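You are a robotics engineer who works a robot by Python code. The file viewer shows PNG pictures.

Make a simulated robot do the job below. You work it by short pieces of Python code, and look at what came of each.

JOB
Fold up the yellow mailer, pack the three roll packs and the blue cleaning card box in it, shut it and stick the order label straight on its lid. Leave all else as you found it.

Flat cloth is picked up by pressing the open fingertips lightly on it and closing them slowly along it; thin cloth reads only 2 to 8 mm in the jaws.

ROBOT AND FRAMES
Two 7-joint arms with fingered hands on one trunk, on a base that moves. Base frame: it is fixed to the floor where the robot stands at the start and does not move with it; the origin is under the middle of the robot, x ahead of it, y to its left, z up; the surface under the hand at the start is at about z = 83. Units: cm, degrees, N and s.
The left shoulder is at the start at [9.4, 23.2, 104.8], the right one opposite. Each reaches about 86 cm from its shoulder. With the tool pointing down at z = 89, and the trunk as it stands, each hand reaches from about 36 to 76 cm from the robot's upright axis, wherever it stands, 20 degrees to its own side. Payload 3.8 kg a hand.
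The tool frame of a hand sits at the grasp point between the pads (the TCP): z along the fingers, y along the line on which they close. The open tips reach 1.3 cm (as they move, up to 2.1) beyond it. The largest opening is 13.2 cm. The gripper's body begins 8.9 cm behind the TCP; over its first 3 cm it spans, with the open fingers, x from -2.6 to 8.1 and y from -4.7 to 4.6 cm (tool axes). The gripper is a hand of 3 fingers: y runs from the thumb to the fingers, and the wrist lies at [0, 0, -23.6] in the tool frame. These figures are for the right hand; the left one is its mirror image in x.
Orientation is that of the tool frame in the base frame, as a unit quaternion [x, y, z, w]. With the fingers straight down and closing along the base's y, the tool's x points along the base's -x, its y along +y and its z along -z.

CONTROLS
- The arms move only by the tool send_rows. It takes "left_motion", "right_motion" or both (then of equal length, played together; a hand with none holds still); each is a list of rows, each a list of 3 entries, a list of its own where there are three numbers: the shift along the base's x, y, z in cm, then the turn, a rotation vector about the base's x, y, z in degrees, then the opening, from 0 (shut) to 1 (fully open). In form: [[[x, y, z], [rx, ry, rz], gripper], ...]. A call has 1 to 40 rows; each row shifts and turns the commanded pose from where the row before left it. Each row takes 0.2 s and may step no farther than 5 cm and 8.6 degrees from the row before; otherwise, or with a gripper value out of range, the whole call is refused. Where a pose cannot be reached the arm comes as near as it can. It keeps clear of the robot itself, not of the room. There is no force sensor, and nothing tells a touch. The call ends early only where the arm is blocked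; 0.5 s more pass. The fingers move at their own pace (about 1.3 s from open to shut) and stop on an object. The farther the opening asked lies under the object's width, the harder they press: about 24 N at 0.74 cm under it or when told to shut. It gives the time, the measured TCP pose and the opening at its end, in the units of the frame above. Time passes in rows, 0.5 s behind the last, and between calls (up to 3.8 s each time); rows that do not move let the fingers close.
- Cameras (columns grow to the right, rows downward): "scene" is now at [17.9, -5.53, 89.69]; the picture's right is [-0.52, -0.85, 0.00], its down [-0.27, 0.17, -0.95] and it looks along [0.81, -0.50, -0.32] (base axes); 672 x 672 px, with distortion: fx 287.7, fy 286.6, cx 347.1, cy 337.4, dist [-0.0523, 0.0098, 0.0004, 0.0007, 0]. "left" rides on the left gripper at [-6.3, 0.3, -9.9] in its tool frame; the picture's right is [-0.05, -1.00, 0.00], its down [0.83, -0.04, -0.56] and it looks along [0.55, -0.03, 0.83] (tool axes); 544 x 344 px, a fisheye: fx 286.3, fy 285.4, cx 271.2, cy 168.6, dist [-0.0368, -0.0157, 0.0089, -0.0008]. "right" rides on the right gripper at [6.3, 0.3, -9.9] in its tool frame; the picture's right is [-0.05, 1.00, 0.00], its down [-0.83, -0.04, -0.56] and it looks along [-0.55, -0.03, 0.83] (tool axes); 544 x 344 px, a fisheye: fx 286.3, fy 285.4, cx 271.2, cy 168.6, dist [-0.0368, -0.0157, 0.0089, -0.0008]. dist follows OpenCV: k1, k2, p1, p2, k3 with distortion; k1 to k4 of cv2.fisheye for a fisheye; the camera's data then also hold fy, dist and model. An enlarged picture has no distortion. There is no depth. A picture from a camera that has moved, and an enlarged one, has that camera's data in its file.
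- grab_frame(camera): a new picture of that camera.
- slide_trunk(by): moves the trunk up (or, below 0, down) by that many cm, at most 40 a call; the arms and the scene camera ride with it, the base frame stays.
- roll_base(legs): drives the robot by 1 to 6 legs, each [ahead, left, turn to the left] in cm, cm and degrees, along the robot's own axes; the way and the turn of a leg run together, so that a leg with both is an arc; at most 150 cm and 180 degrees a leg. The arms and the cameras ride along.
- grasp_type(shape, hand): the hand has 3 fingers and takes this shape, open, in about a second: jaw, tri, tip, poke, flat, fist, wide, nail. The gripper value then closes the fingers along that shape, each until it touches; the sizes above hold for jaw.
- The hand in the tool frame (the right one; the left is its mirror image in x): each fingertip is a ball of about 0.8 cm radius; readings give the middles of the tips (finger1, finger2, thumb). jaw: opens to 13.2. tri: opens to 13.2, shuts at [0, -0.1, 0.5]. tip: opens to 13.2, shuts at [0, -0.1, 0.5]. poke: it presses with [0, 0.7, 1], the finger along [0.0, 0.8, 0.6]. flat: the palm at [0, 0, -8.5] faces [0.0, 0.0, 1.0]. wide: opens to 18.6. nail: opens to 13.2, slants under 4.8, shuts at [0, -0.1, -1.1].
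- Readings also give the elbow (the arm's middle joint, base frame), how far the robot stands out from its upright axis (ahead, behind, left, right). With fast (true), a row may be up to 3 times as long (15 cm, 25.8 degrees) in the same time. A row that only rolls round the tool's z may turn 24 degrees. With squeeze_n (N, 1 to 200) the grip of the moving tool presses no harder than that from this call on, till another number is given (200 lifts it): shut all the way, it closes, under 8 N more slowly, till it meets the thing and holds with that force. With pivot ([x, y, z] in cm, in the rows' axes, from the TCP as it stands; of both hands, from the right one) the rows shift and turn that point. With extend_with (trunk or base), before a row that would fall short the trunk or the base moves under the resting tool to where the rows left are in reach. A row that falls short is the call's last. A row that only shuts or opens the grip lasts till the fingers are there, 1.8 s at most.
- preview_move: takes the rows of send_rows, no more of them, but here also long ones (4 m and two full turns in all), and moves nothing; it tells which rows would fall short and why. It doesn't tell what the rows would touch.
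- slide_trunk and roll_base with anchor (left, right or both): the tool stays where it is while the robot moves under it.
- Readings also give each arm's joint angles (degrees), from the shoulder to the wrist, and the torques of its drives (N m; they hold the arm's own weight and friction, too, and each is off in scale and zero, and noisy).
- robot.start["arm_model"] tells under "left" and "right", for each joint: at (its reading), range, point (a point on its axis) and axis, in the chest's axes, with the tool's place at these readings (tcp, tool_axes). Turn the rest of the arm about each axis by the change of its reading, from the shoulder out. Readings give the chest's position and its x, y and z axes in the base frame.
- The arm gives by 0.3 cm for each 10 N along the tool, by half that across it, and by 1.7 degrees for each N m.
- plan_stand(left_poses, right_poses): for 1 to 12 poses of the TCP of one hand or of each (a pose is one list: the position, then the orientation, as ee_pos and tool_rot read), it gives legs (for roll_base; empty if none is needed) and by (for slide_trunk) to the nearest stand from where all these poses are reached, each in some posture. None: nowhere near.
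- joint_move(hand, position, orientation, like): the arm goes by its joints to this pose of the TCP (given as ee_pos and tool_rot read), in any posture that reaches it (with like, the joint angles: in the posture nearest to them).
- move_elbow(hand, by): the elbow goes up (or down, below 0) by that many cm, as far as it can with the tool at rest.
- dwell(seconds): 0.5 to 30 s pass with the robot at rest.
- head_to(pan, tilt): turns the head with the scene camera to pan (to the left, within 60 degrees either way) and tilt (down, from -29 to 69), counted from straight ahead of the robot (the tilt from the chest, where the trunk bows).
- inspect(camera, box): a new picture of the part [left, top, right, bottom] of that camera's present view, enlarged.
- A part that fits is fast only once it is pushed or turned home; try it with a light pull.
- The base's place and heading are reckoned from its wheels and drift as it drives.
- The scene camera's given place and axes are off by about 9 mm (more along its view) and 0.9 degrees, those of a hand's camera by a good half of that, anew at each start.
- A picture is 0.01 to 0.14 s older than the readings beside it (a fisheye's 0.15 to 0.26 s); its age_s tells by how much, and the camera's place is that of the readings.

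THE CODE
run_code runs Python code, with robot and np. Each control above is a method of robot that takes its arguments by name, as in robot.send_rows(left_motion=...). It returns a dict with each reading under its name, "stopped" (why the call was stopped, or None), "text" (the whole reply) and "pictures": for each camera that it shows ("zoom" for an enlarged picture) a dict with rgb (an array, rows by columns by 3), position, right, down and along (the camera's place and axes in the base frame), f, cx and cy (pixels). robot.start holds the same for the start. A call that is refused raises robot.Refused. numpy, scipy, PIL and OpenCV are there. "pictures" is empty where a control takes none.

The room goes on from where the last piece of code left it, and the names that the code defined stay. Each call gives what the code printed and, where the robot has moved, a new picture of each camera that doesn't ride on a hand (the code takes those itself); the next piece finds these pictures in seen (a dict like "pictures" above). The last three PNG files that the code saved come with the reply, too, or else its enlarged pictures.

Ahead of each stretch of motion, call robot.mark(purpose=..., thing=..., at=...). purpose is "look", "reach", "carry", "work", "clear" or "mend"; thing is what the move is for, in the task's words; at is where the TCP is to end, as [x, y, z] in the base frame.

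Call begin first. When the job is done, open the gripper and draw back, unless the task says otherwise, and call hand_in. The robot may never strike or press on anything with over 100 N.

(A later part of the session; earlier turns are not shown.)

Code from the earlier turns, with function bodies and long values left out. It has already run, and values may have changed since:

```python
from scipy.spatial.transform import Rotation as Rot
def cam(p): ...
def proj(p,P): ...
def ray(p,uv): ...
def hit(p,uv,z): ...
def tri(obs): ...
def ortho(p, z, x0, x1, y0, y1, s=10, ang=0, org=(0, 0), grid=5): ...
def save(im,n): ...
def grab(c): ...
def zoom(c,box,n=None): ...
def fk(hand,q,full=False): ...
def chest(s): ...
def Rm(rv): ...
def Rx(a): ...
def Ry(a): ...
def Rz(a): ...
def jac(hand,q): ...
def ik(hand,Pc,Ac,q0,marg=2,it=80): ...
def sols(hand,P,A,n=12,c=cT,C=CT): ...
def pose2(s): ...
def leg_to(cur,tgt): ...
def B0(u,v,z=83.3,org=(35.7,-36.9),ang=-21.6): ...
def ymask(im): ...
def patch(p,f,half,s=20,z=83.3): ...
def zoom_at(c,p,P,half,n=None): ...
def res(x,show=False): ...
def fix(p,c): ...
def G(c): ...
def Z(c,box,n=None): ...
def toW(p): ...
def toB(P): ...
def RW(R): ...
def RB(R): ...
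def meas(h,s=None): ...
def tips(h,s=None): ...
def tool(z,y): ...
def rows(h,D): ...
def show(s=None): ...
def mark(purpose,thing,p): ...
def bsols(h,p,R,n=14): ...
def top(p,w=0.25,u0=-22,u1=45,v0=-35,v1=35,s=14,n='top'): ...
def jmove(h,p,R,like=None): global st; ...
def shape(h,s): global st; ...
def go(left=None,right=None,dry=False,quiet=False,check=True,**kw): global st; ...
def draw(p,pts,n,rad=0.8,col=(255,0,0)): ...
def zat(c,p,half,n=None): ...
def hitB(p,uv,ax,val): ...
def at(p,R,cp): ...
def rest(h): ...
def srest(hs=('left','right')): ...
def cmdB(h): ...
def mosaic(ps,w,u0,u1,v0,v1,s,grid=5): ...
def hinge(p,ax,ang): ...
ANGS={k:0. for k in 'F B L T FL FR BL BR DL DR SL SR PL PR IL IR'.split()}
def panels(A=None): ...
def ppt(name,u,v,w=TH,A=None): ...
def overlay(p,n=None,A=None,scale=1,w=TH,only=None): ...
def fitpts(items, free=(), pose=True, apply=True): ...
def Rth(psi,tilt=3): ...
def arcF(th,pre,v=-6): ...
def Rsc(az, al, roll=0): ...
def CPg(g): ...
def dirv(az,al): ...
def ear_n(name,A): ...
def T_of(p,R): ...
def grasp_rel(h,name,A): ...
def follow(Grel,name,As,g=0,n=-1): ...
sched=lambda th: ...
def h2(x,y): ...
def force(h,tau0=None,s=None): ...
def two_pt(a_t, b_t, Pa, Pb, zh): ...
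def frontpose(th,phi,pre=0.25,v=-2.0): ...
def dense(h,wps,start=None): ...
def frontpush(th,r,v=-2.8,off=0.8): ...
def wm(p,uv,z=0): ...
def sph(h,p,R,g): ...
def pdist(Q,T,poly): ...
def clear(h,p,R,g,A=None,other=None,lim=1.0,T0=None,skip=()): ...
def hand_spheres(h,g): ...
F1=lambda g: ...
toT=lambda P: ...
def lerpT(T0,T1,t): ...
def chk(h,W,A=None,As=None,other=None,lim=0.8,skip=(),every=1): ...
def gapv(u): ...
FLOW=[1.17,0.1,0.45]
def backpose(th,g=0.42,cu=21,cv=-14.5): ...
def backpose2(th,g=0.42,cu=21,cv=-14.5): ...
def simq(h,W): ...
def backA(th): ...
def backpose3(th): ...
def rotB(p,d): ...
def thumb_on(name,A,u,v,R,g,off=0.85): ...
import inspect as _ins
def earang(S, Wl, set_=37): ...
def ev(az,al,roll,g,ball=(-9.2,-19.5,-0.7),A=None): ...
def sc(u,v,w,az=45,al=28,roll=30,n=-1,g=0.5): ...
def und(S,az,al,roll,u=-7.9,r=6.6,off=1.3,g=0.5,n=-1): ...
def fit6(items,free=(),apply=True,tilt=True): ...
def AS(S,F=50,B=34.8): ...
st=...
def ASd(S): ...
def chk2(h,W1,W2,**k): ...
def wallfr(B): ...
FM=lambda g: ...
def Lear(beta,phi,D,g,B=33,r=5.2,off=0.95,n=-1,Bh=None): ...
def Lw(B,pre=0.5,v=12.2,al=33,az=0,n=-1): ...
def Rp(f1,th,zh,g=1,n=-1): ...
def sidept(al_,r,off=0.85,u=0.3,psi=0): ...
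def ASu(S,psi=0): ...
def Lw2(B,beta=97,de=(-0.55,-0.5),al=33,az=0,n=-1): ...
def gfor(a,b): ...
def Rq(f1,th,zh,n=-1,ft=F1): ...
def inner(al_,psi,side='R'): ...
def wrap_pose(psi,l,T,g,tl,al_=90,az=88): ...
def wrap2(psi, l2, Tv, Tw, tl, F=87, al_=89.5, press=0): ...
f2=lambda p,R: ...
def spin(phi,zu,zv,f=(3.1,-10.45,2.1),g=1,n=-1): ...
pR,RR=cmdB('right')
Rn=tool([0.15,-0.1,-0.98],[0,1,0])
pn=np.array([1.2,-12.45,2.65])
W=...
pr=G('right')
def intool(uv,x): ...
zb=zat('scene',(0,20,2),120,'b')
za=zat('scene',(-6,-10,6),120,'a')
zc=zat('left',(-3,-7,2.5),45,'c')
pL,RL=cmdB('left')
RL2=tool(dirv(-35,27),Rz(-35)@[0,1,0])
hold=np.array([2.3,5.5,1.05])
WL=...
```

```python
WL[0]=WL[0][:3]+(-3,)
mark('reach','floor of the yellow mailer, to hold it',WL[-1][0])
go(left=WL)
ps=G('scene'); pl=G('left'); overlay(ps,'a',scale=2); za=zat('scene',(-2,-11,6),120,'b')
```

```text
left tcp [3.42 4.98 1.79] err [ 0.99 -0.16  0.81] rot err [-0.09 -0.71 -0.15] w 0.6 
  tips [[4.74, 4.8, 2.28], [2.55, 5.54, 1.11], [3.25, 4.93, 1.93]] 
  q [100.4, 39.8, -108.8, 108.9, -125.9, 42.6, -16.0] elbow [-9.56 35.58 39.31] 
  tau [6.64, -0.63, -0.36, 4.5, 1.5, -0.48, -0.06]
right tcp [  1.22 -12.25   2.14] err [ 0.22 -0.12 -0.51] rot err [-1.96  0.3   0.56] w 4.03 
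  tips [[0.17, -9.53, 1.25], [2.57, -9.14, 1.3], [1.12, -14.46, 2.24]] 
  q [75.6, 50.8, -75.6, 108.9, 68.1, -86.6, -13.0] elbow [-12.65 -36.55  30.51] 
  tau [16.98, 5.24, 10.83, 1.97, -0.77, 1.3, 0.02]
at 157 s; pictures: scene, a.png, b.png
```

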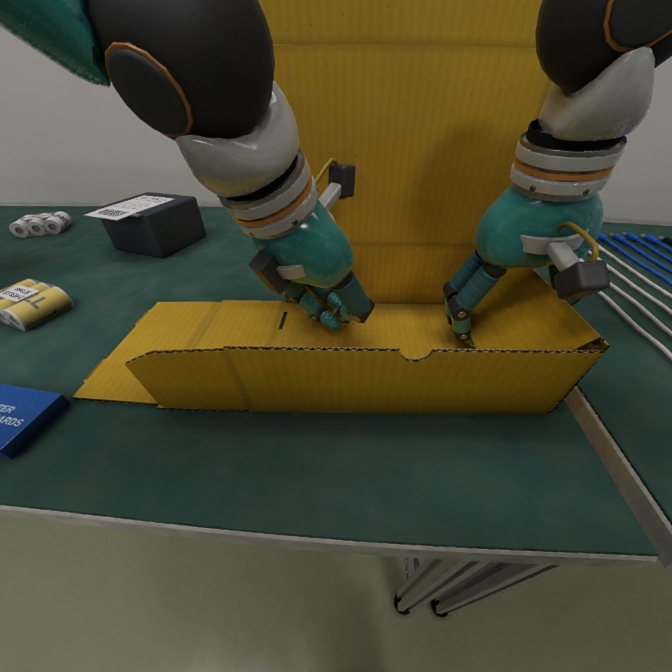

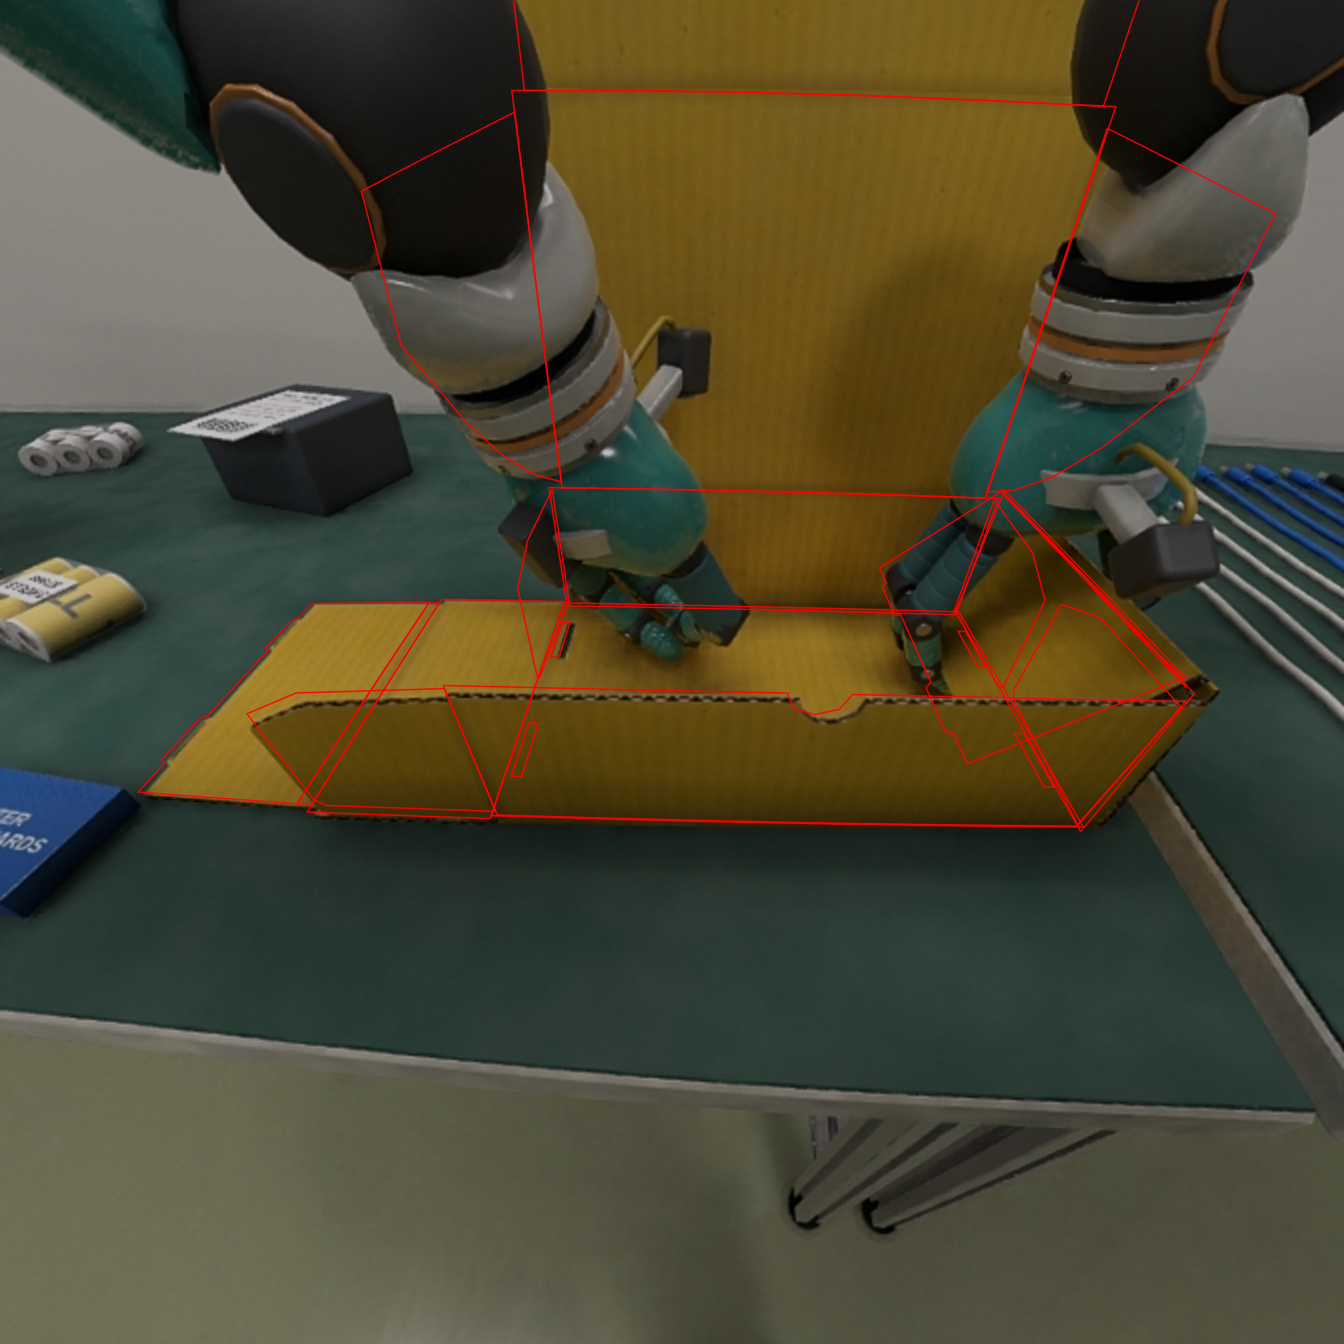

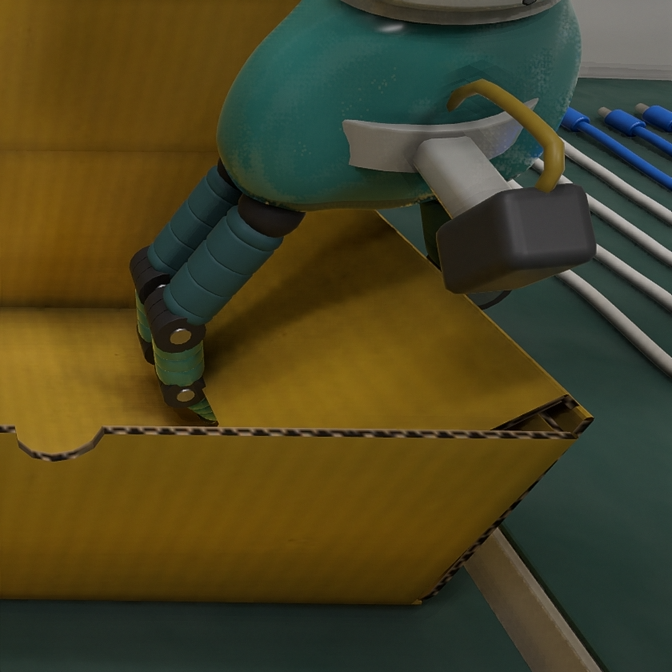

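```python
def zt(zu,zv,phi=90): return tool([zu,zv,-np.sqrt(1-zu*zu-zv*zv)],[np.cos(np.radians(phi)),np.sin(np.radians(phi)),0])
pR,RR=cmdB('right')
WR=[(pR+[0,-0.1,-0.1],zt(0.14,-0.08),1,-1),(pR+[0,-0.3,-0.1],zt(0.13,-0.05),1,-2),(np.array([1.0,-13.3,2.5]),zt(0.11,0.07),1,-4),(None,None,1,-1)]
mark('mend','right inner wall of the yellow mailer',WR[2][0])
go(right=WR)
ps=G('scene'); pr=G('right'); overlay(pr,'a',scale=2); za=zat('scene',(-2,-11,6),120,'b')
```

```text
left tcp [3.42 5.   1.75] err [ 0.99 -0.14  0.77] rot err [-0.33 -0.83 -0.24] w 0.36 
  tips [[4.63, 4.86, 2.12], [2.55, 5.56, 1.07], [3.34, 5.04, 1.86]] 
  q [100.4, 39.8, -108.8, 108.8, -125.8, 42.5, -16.0] elbow [-9.56 35.58 39.31] 
  tau [6.43, -0.8, -0.81, 4.39, 1.5, -0.08, -0.01]
right tcp [  1.21 -12.82   2.65] err [0.21 0.48 0.15] rot err [ 0.07 -0.37  0.51] w 13.13 
  tips [[-0.06, -5.4, 2.57], [2.27, -5.35, 2.81], [1.37, -20.25, 1.66]] 
  q [70.6, 58.5, -70.2, 110.4, 73.7, -75.9, -22.0] elbow [-15.24 -40.42  30.5 ] 
  tau [12.64, 8.61, 5.6, 0.14, -0.65, -1.08, -0.15]
at 160 s; pictures: scene, a.png, b.png
```

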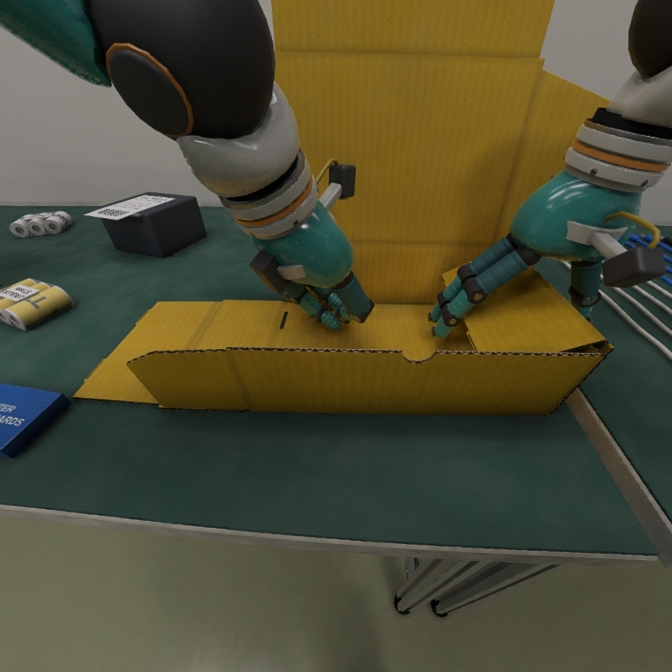

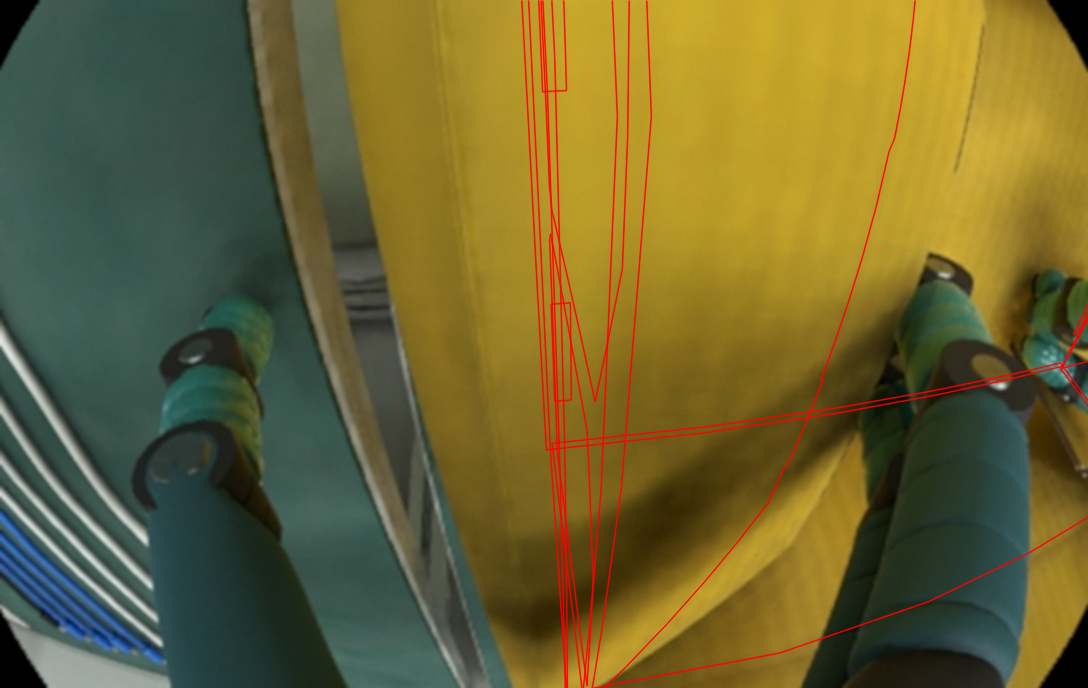

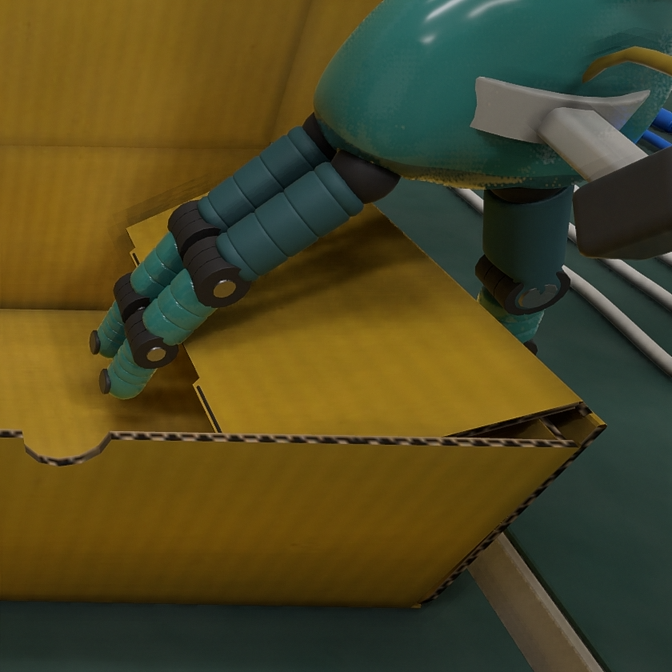

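```python
def fm(u,v,w,zu,zv,n=-1,g=1):
    R=zt(zu,zv); return (at((u,v,w),R,FM(g)),R,g,n)
print(cmdB('right')[0]+cmdB('right')[1]@FM(1))
WR=[fm(0.6,-5.8,1.95,0.08,0.035),fm(-0.3,-5.9,1.3,0.04,-0.005),fm(-1.6,-6.4,1.3,0.04,-0.005),fm(-2.8,-7.0,1.35,0.04,0.0),fm(-3.8,-7.8,1.6,0.04,0.02)]
for p,R,g,_ in WR: print((p+R@CPg(1)).round(2),(p+R@F1(1)).round(2))
mark('mend','right inner wall of the yellow mailer',WR[-1][0])
go(right=WR)
pr=G('right'); overlay(pr,'a',scale=2); za=zat('scene',(-2,-11,6),120,'b')
```

```text
[ 1.   -5.88  2.52]
[  0.63 -20.69   1.53] [-0.62 -5.8   1.85]
[ -0.31 -20.8    1.47] [-1.52 -5.9   1.25]
[ -1.61 -21.3    1.47] [-2.82 -6.4   1.25]
[ -2.8  -21.9    1.45] [-4.02 -7.    1.3 ]
[ -3.79 -22.7    1.4 ] [-5.02 -7.8   1.55]
left tcp [3.4  4.99 1.76] err [ 0.97 -0.14  0.78] rot err [-0.2  -0.7  -0.17] w 0.33 
  tips [[4.62, 4.85, 2.12], [2.53, 5.56, 1.08], [3.33, 5.03, 1.87]] 
  q [100.4, 39.9, -108.8, 108.9, -125.9, 42.5, -16.0] elbow [-9.56 35.58 39.31] 
  tau [6.9, -0.55, -0.41, 4.27, 1.42, -0.17, 0.01]
right tcp [ -3.61 -14.88   1.92] err [ 0.2   0.33 -0.03] rot err [-0.1  -0.07 -0.05] w 13.12 
  tips [[-4.79, -7.45, 1.54], [-2.29, -7.55, 1.59], [-3.61, -22.35, 1.32]] 
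  q [68.9, 61.7, -71.2, 117.4, 74.9, -79.4, -17.9] elbow [-16.26 -42.36  30.73] 
  tau [11.48, 6.02, 5.35, 0.47, 0.02, -0.38, -0.23]
at 161 s; pictures: scene, a.png, b.png
```

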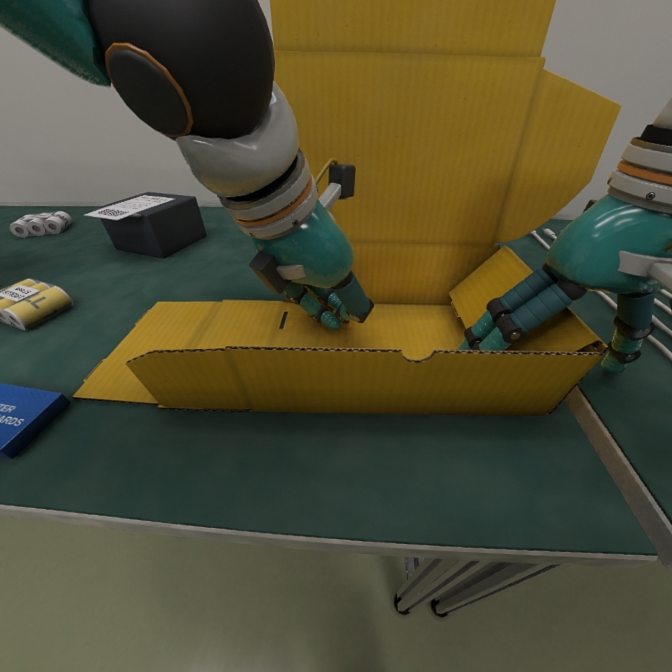

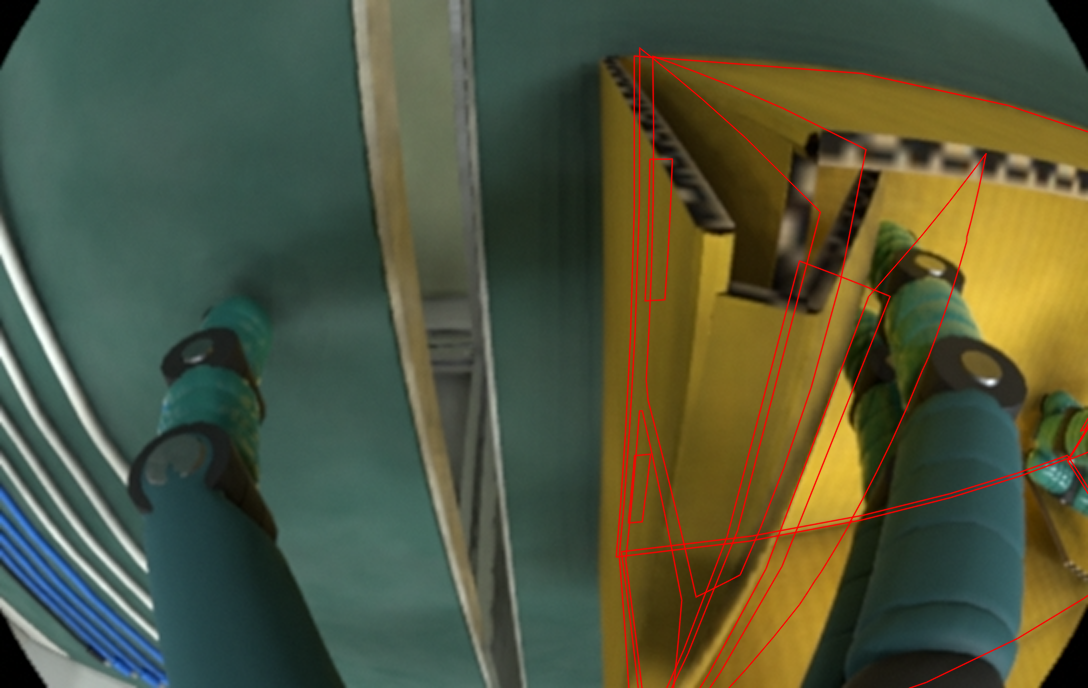

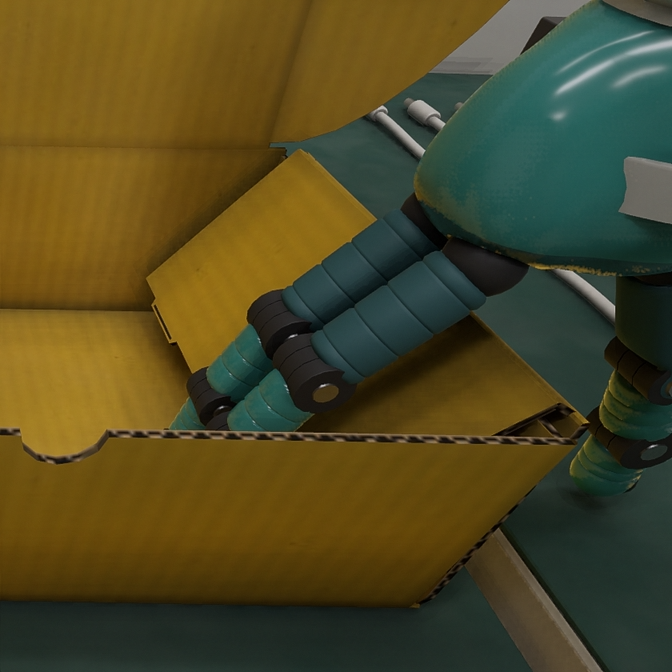

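```python
ps=G('scene')
fit6([(pr,h2(604,58),'SR',-8.57,-13.1,0),(pr,h2(706,235),'SR',-8.57,-21.25,0),(pr,h2(820,150),'F',-16.5,-12.8,0.135),(za,(419,606),'SR',-8.57,-13.1,0.135),(za,(590,425),'SR',-8.57,-21.25,0),(za,(107,433),'F',-16.5,-1.1,0.135),(za,(147,277),'IR',7.85,-29.85,0),(za,(301,151),'IR',8.15,-21.95,0),
      (ps,(73.5,398),'IL',-7.85,29.85),(ps,(158,302),'IL',7.85,29.85),(ps,(284.5,320.5),'base',4.45,12.44),(za,(286,149),'B',16.5,-12.8)],free=['F','SR','PR','IR','B'],tilt=False)
print(toB(tips('right')),cmdB('right')[0]+cmdB('right')[1]@FM(1))
WR=[fm(-2.8,-8.2,1.75,0.05,-0.06),fm(-1.6,-9.3,1.9,0.06,-0.17),fm(-0.4,-10.2,2.0,0.07,-0.29),fm(0.2,-10.9,2.0,0.08,-0.40)]
for (p,R,g,_),psi in zip(WR,(147,156,163,168)):
    S_,n_=sph('right',p,R,1); print(p.round(1),clear('right',p,R,1,dict(PR=80,IR=psi-80+2,SR=88),lim=0.8,other=(toB(meas('left')[0]),RB(meas('left')[1]),0)))
go(right=WR,dry=True)
```

```text
d pose [-0.07 -0.48  0.23] lift,roll,pitch [-0. -0. -0.] {'F': 85.7, 'SR': 86.8, 'PR': 73.1, 'IR': 72.4, 'B': 84.1} 
 res [0.23 0.22 0.18 0.03 0.11 0.11 0.02 0.24 0.12 0.02 0.15 0.07]
[[ -4.75  -6.95   1.54]
 [ -2.25  -7.06   1.59]
 [ -3.63 -21.85   1.32]] [-3.76 -7.3   1.6 ]
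[ -2.8 -15.6   2.7] {'base': ('f1tip', 0.62), 'IR': ('f1tip', -0.8)}
[ -1.7 -16.5   3.6] {'base': ('f1tip', 0.76), 'IR': ('f1tip', -0.64)}
[ -0.6 -17.1   4.6] {'IR': ('f1tip', -0.57)}
[ -0.1 -17.5   5.4] {'IR': ('f1tip', -0.65)}
4 rows; every row is in reach
at 161 s; pictures: scene
```

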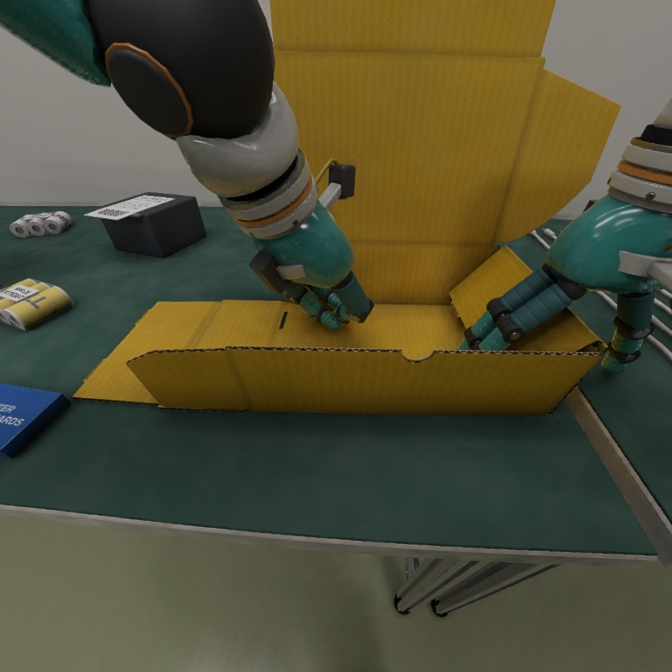

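```python
WR=[fm(-2.9,-7.9,1.75,0.04,0.02),fm(-2.0,-8.7,2.0,0.05,0.0),fm(-1.2,-9.5,2.05,0.06,-0.12),fm(-0.4,-10.2,2.0,0.07,-0.26),fm(0.2,-10.9,2.0,0.08,-0.39),fm(0.2,-11.6,2.2,0.08,-0.41),fm(0.2,-12.3,2.45,0.08,-0.42,-2)]
mark('work','tabs of the right inner wall of the yellow mailer',WR[-1][0])
go(right=WR)
print([l for l in st['text'].split('\n') if 'click' in l.lower() or 'heard' in l.lower()])
pl=G('left'); save(pl,'a') if False else overlay(pl,'a',scale=2); za=zat('scene',(0,-12,5),100,'b'); zb=zat('scene',(4.4,-12,0.5),35,'c')
```

```text
left tcp [3.14 5.24 1.67] err [ 0.62 -0.37  0.69] rot err [-0.44 -0.56 -0.14] w 0.25 
  tips [[4.36, 5.1, 2.03], [1.97, 5.45, 1.29], [3.07, 5.28, 1.78]] 
  q [100.3, 39.8, -108.7, 109.1, -126.1, 42.5, -15.7] elbow [-9.47 36.09 39.54] 
  tau [9.16, 2.35, 0.25, 2.3, 0.89, 0.63, -0.12]
right tcp [  0.08 -18.38   6.02] err [0.2  0.43 0.02] rot err [ 0.52 -0.11  0.39] w 13.16 
  tips [[-0.78, -11.51, 2.58], [1.55, -11.4, 2.58], [-0.13, -25.39, 8.67]] 
  q [81.6, 52.8, -79.4, 109.9, 71.7, -101.2, -13.6] elbow [-11.82 -36.2   33.65] 
  tau [13.46, 8.63, 4.67, -1.0, -0.75, -2.57, -0.13]
[]
at 163 s; pictures: scene, a.png, b.png, c.png
```

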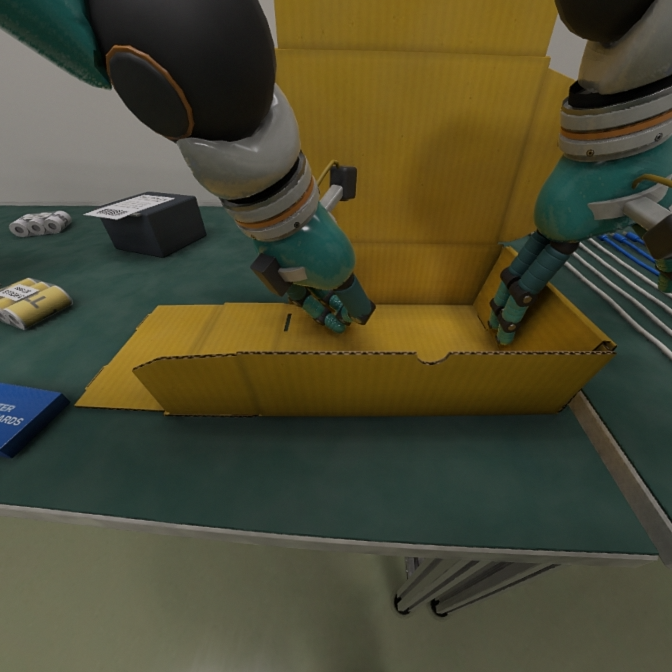

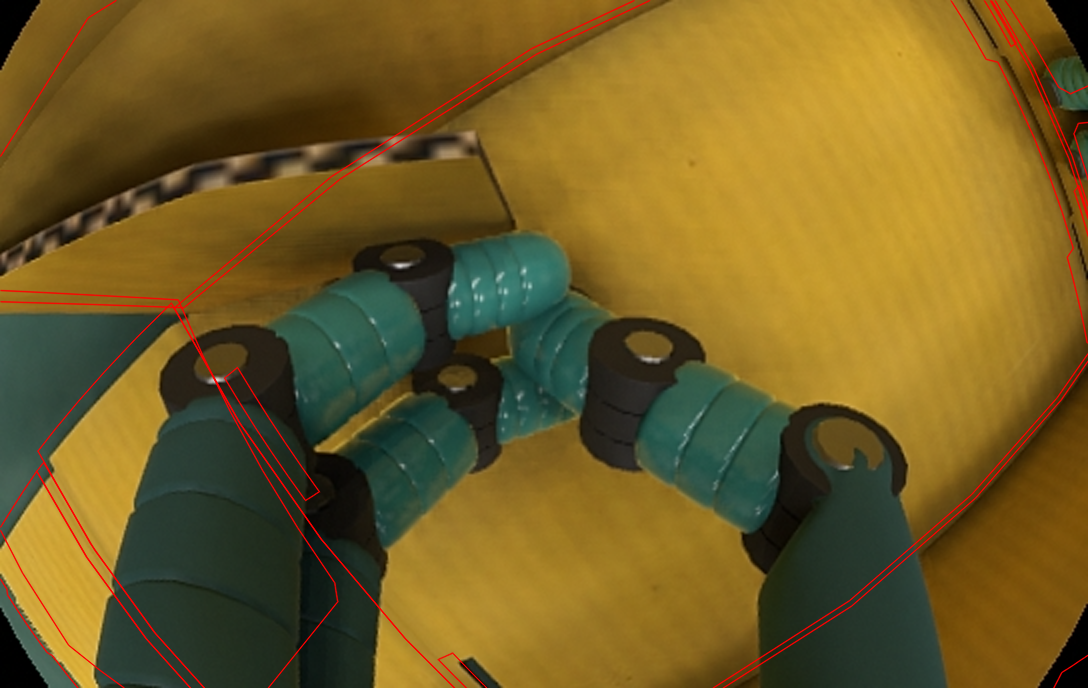

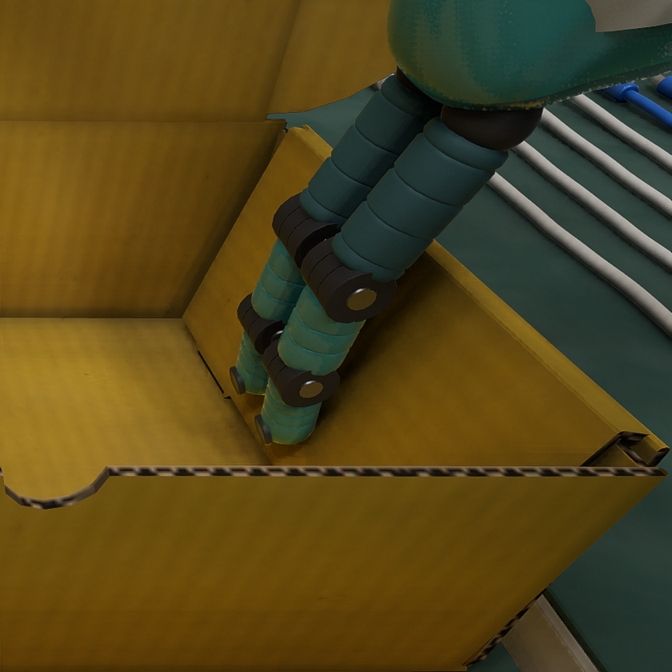

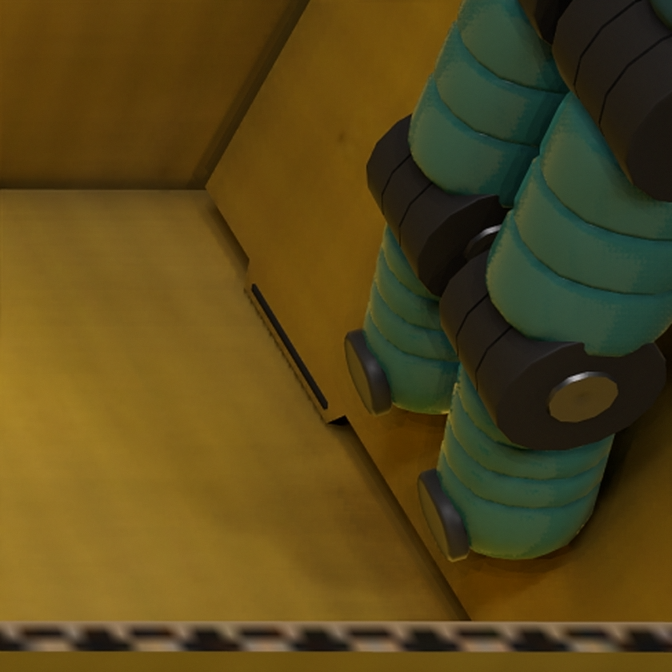

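```python
ps=G('scene'); zs=zat('scene',(0,20,2),120,'a'); zr=zat('scene',(-8.5,-13,5),55,'b'); zl=zat('left',(0,-12,1),45,'c')
```

```text
at 163 s; pictures: a.png, b.png, c.png
```

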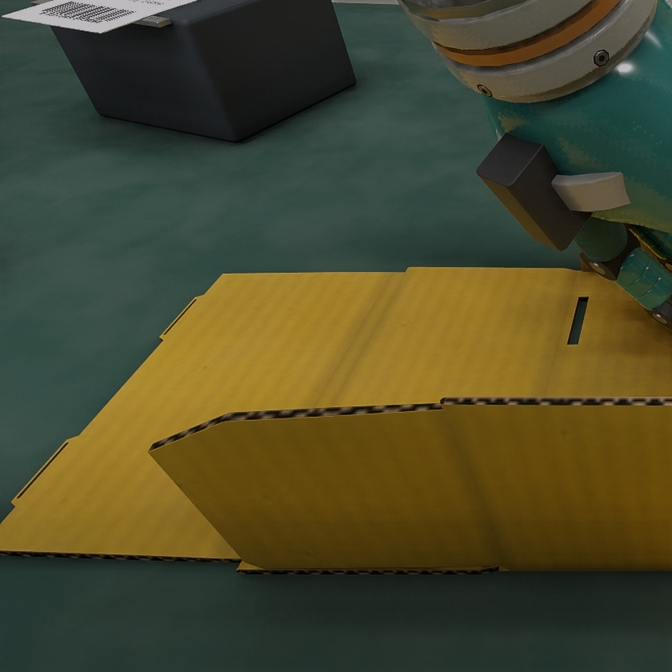

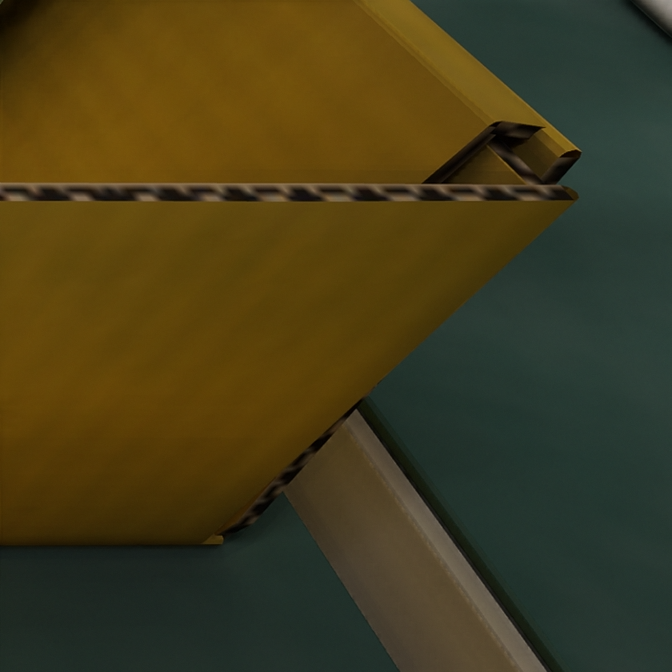

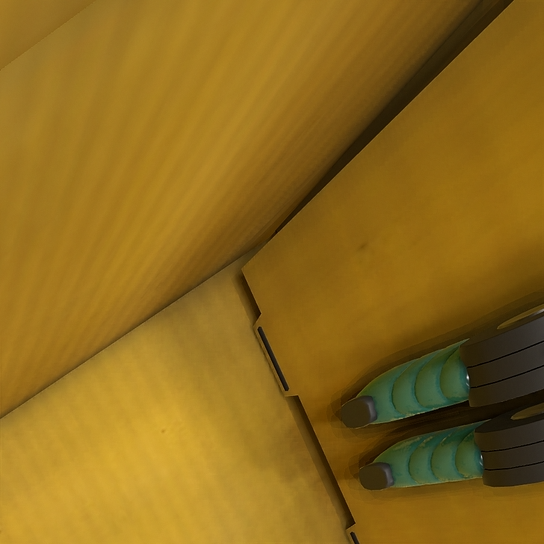

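```python
ANGS.update(BL=135)
fit6([(zs,(567,344),'base',2.7,12.68),(zs,(578,344),'base',2.7,12.2),(zs,(579,297),'base',6.2,12.68),(zs,(222,274),'IL',7.85,29.85),(zs,(409,267),'SL',8.57,21.25),(zs,(236,569),'SL',-8.57,21.25),
      (zs,(441,401),'F',-16.5,12.8,0.135),(za,(107,470),'F',-16.5,-1.1,0.135),(zr,(574,192),'F',-16.5,-12.8,0.135),(zr,(581,153),'SR',-8.57,-21.25,0),(zr,(223,544),'base',-8.42,-13,0),(za,(286,120),'B',16.5,-12.8)],free=['F','SR','B'],tilt=True)
print(toB(tips('right')),cmdB('right')[0]+cmdB('right')[1]@FM(1))
print('tab near end',hitB(zb,(328,421),2,0.27),hitB(zl,(285,398),2,0.27),'far end',hitB(zb,(245,291),2,0.27),hitB(zl,(253,324),2,0.27))
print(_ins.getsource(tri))
print(toB(tri([(zb,(328,421)),(zl,(285,398))])) if np.ndim(tri([(zb,(328,421)),(zl,(285,398))]))==1 else tri([(zb,(328,421)),(zl,(285,398))]))
```

```text
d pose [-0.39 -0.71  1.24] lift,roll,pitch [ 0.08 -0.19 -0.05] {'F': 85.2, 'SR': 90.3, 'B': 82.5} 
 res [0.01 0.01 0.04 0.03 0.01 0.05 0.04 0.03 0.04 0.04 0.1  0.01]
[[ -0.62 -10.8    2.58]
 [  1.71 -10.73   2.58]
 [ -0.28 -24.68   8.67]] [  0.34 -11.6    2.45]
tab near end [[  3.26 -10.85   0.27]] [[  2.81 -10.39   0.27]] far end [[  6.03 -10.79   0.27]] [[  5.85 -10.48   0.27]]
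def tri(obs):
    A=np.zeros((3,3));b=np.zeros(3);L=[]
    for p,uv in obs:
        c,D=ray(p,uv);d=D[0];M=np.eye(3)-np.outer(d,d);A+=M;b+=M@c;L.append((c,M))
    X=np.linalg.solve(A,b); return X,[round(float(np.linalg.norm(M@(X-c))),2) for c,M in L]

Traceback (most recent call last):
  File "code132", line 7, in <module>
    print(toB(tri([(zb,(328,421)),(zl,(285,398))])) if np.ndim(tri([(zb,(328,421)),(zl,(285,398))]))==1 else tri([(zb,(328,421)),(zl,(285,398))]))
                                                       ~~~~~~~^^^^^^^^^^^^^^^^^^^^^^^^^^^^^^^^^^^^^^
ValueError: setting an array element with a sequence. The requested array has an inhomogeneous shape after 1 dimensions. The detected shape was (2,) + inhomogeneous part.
at 163 s; pictures: none, as the robot has not moved
```

```python
def fmr(dv,dw,zv=None,n=-2,du=0):
    p,R=cmdB('right'); f=p+R@FM(1)+[du,dv,dw]
    if zv is not None: R=zt(0.08,zv)
    return (at(f,R,FM(1)),R,1,n)
pL,RL=cmdB('left')
WR=[fmr(-1.5,0.3,-0.43,-3)]
mark('work','tabs of the right inner wall of the yellow mailer',WR[-1][0])
go(right=WR,left=[(pL+[0,0.3,-0.2],RL,0,-3)])
print([l for l in st['text'].split('\n') if 'click' in l.lower() or 'heard' in l.lower()])
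zb=zat('scene',(4.4,-12.3,0.5),35,'a'); zr=zat('scene',(-8.5,-13.3,5),55,'b'); zl=zat('left',(0,-12.3,1),45,'c')
```

```text
left tcp [3.56 6.06 1.39] err [ 0.51 -0.49  0.61] rot err [-0.71 -0.18 -0.34] w 0.0 
  tips [[4.78, 5.89, 1.74], [2.16, 6.06, 1.09], [3.58, 6.25, 1.39]] 
  q [100.0, 40.1, -108.8, 109.2, -126.2, 42.2, -15.7] elbow [-8.58 37.02 39.63] 
  tau [10.15, 3.73, -0.22, 1.31, 0.48, 1.26, -0.24]
right tcp [  0.25 -19.     6.52] err [0.23 0.57 0.15] rot err [ 0.58 -0.25  0.5 ] w 13.14 
  tips [[-0.66, -12.59, 2.79], [1.78, -12.51, 3.03], [0.03, -25.98, 9.24]] 
  q [81.6, 54.8, -79.6, 111.0, 71.1, -101.0, -15.6] elbow [-13.03 -36.13  33.69] 
  tau [12.46, 8.65, 3.96, -1.0, -0.63, -2.64, -0.24]
[]
at 165 s; pictures: scene, a.png, b.png, c.png
```

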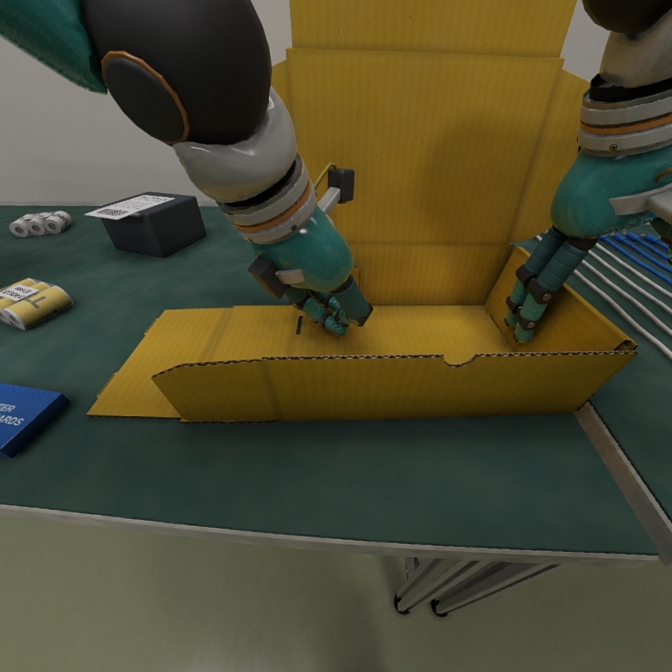

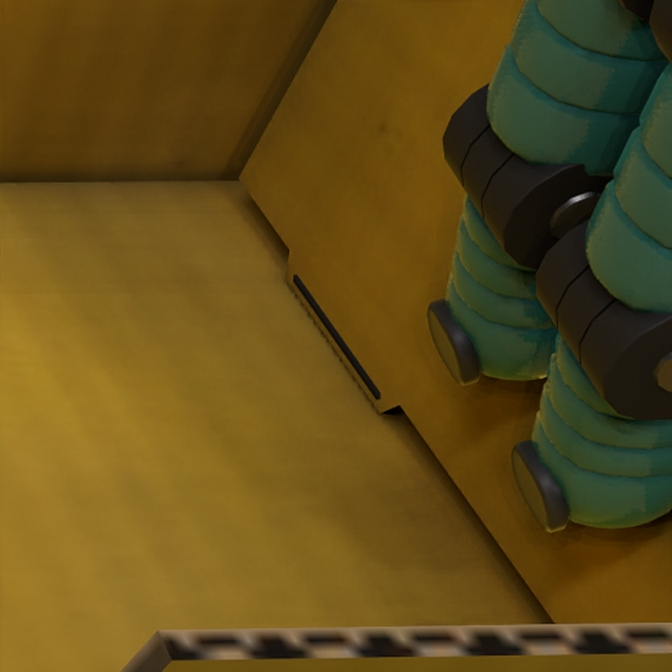

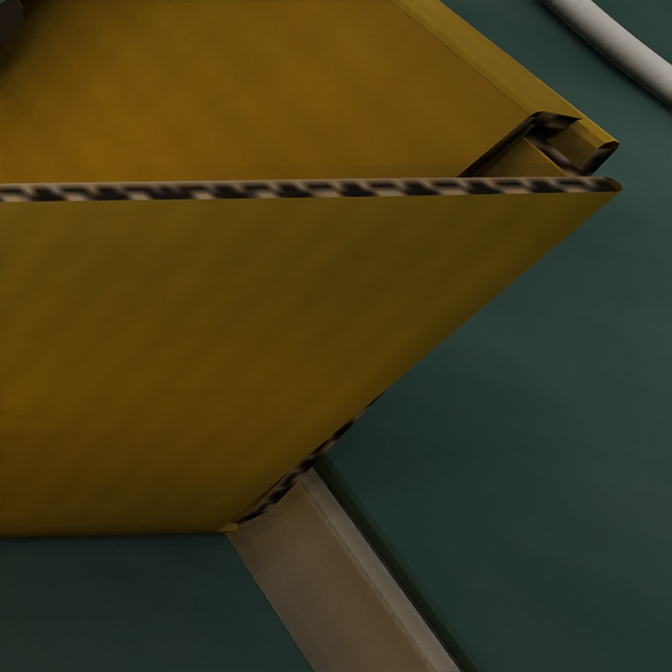

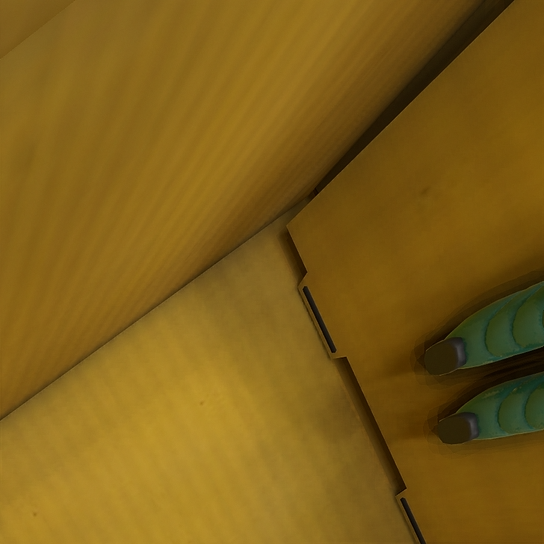

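```python
ps=G('scene')
fit6([(zr,(616,184),'F',-16.5,-12.8,0.135),(zr,(618,144),'SR',-8.57,-21.25,0),(zr,(238,531),'base',-8.42,-13,0),(ps,(87,414.5),'IL',-7.85,29.85),(ps,(165,309.5),'IL',7.85,29.85),(ps,(299.3,324.8),'base',4.45,12.44),(ps,(262,358.5),'F',-16.5,12.8,0.135),(ps,(443,356),'F',-16.5,1.1,0.135)],free=['F','SR'],tilt=False)
T_=toB(tips('right')); f0=(T_[0]+T_[1])/2; print(T_,f0,gapv(0),toB(tips('left')))
print('tab',hitB(zb,(381,412),2,0.27),hitB(zl,(331,359),2,0.27))
p0,R0=cmdB('right'); phi0=np.degrees(np.arctan2(R0[1,1],R0[0,1])); print(phi0,R0[:,2])
N=25; WR=[]
for k in range(1,N+1):
    t=k/N; gm=1-0.83*max(0,(k-1)/(N-1)); R=zt(0.08,-0.43+0.30*t,phi0+(89-phi0)*t)
    ext=0.5*np.sin(np.pi*(1-gm)); f=np.array([f0[0]-0.2,f0[1]-0.45+0.25*min(1,k/3),f0[2]-0.1-0.45*t])
    WR.append((at(f,R,[0,0.8+6.6*gm,0.5+ext]),R,0,-1))
    if k%5==0: print(k,WR[-1][0],clear('right',WR[-1][0],R,gm,dict(PR=80,IR=89,SR=90),lim=0.5))
go(right=WR,dry=True)
```

```text
d pose [-0.12 -1.54  1.37] lift,roll,pitch [ 0. -0.  0.] {'F': 84.9, 'SR': 89.7} 
 res [0.04 0.01 0.18 0.08 0.04 0.04 0.06 0.08]
[[ -0.8  -11.03   2.79]
 [  1.64 -11.01   3.03]
 [ -0.43 -24.43   9.24]] [  0.42 -11.02   2.91] -14.838999378377466 [[5.08 7.31 1.74]
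 [2.46 7.55 1.09]
 [3.88 7.7  1.39]]
tab [[  3.16 -11.07   0.27]] [[  2.92 -11.01   0.27]]
86.21765289598954 [ 0.07 -0.43 -0.9 ]
5 [ -0.43 -16.97   5.73] {'IR': ('f1tip', -0.8)}
10 [ -0.25 -16.01   5.12] {'IR': ('f2tip', -0.8)}
15 [ -0.11 -15.04   4.54] {'IR': ('f2tip', -0.8)}
20 [  0.01 -14.05   3.94] {'IR': ('f1tip', -0.8)}
25 [  0.1  -13.03   3.35] {'IR': ('f1tip', -0.8)}
25 rows; every row is in reach
at 165 s; pictures: scene
```

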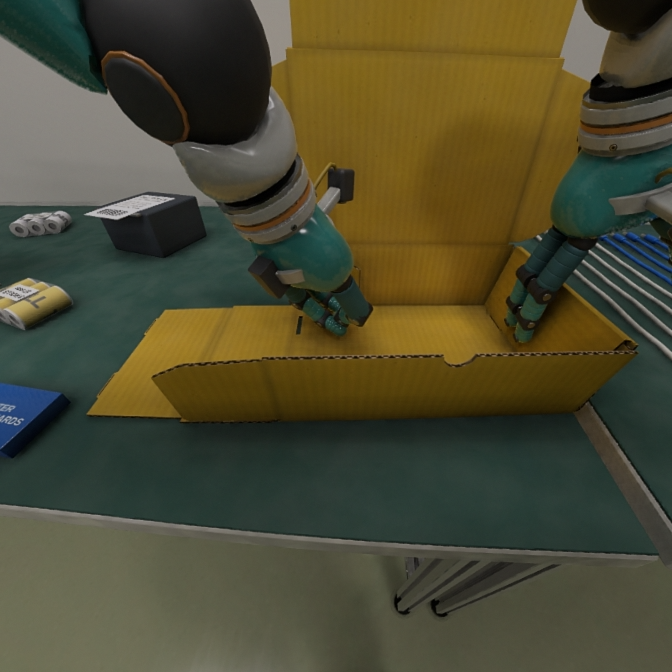

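```python
WR=[]
for k in range(1,N+1):
    t=k/N; gm=1-0.83*max(0,(k-1)/(N-1)); R=zt(0.08,-0.43+0.30*t,phi0+(89-phi0)*t)
    ext=0.4*np.sin(np.pi*(1-gm)); f=np.array([f0[0]-0.2,f0[1]-0.45+0.3*min(1,k/3),f0[2]-0.15-0.1*t])
    WR.append((at(f,R,[0,0.8+6.6*gm,0.5+ext]),R,0,-1))
mark('work','tabs of the right inner wall of the yellow mailer',WR[-1][0])
go(right=WR)
print(st['right_fingertips'],[l for l in st['text'].split('\n') if 'click' in l.lower() or 'heard' in l.lower()])
zb=zat('scene',(4.4,-12.5,0.5),45,'a'); zr=zat('scene',(-4,-13.3,5),90,'b'); zl=zat('left',(0,-12.5,1),45,'c')
```

```text
left tcp [3.88 7.54 1.36] err [ 0.51 -0.48  0.58] rot err [-0.5 -0.2 -0.3] w 0.0 
  tips [[5.12, 7.26, 1.75], [2.47, 7.57, 1.06], [3.9, 7.73, 1.36]] 
  q [100.0, 40.1, -108.8, 109.2, -126.2, 42.2, -15.8] elbow [-7.45 38.66 39.41] 
  tau [9.97, 2.87, 0.05, 1.81, 0.48, 0.94, -0.18]
right tcp [  0.28 -12.81   3.48] err [ 0.17  0.17 -0.12] rot err [ 0.18 -0.01  0.39] w 9.63 
  tips [[-0.8, -7.43, 2.05], [1.6, -7.37, 2.28], [0.23, -17.75, 3.62]] 
  q [75.1, 56.8, -73.5, 110.9, 73.2, -86.6, -19.8] elbow [-14.9  -36.02  31.58] 
  tau [12.46, 6.18, 5.86, 0.36, -0.25, -0.12, -0.14]
[[1.25, 5.49, 0.65], [-1.16, 5.58, 0.61], [-0.02, -4.92, 0.48]] []
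at 171 s; pictures: scene, a.png, b.png, c.png
```

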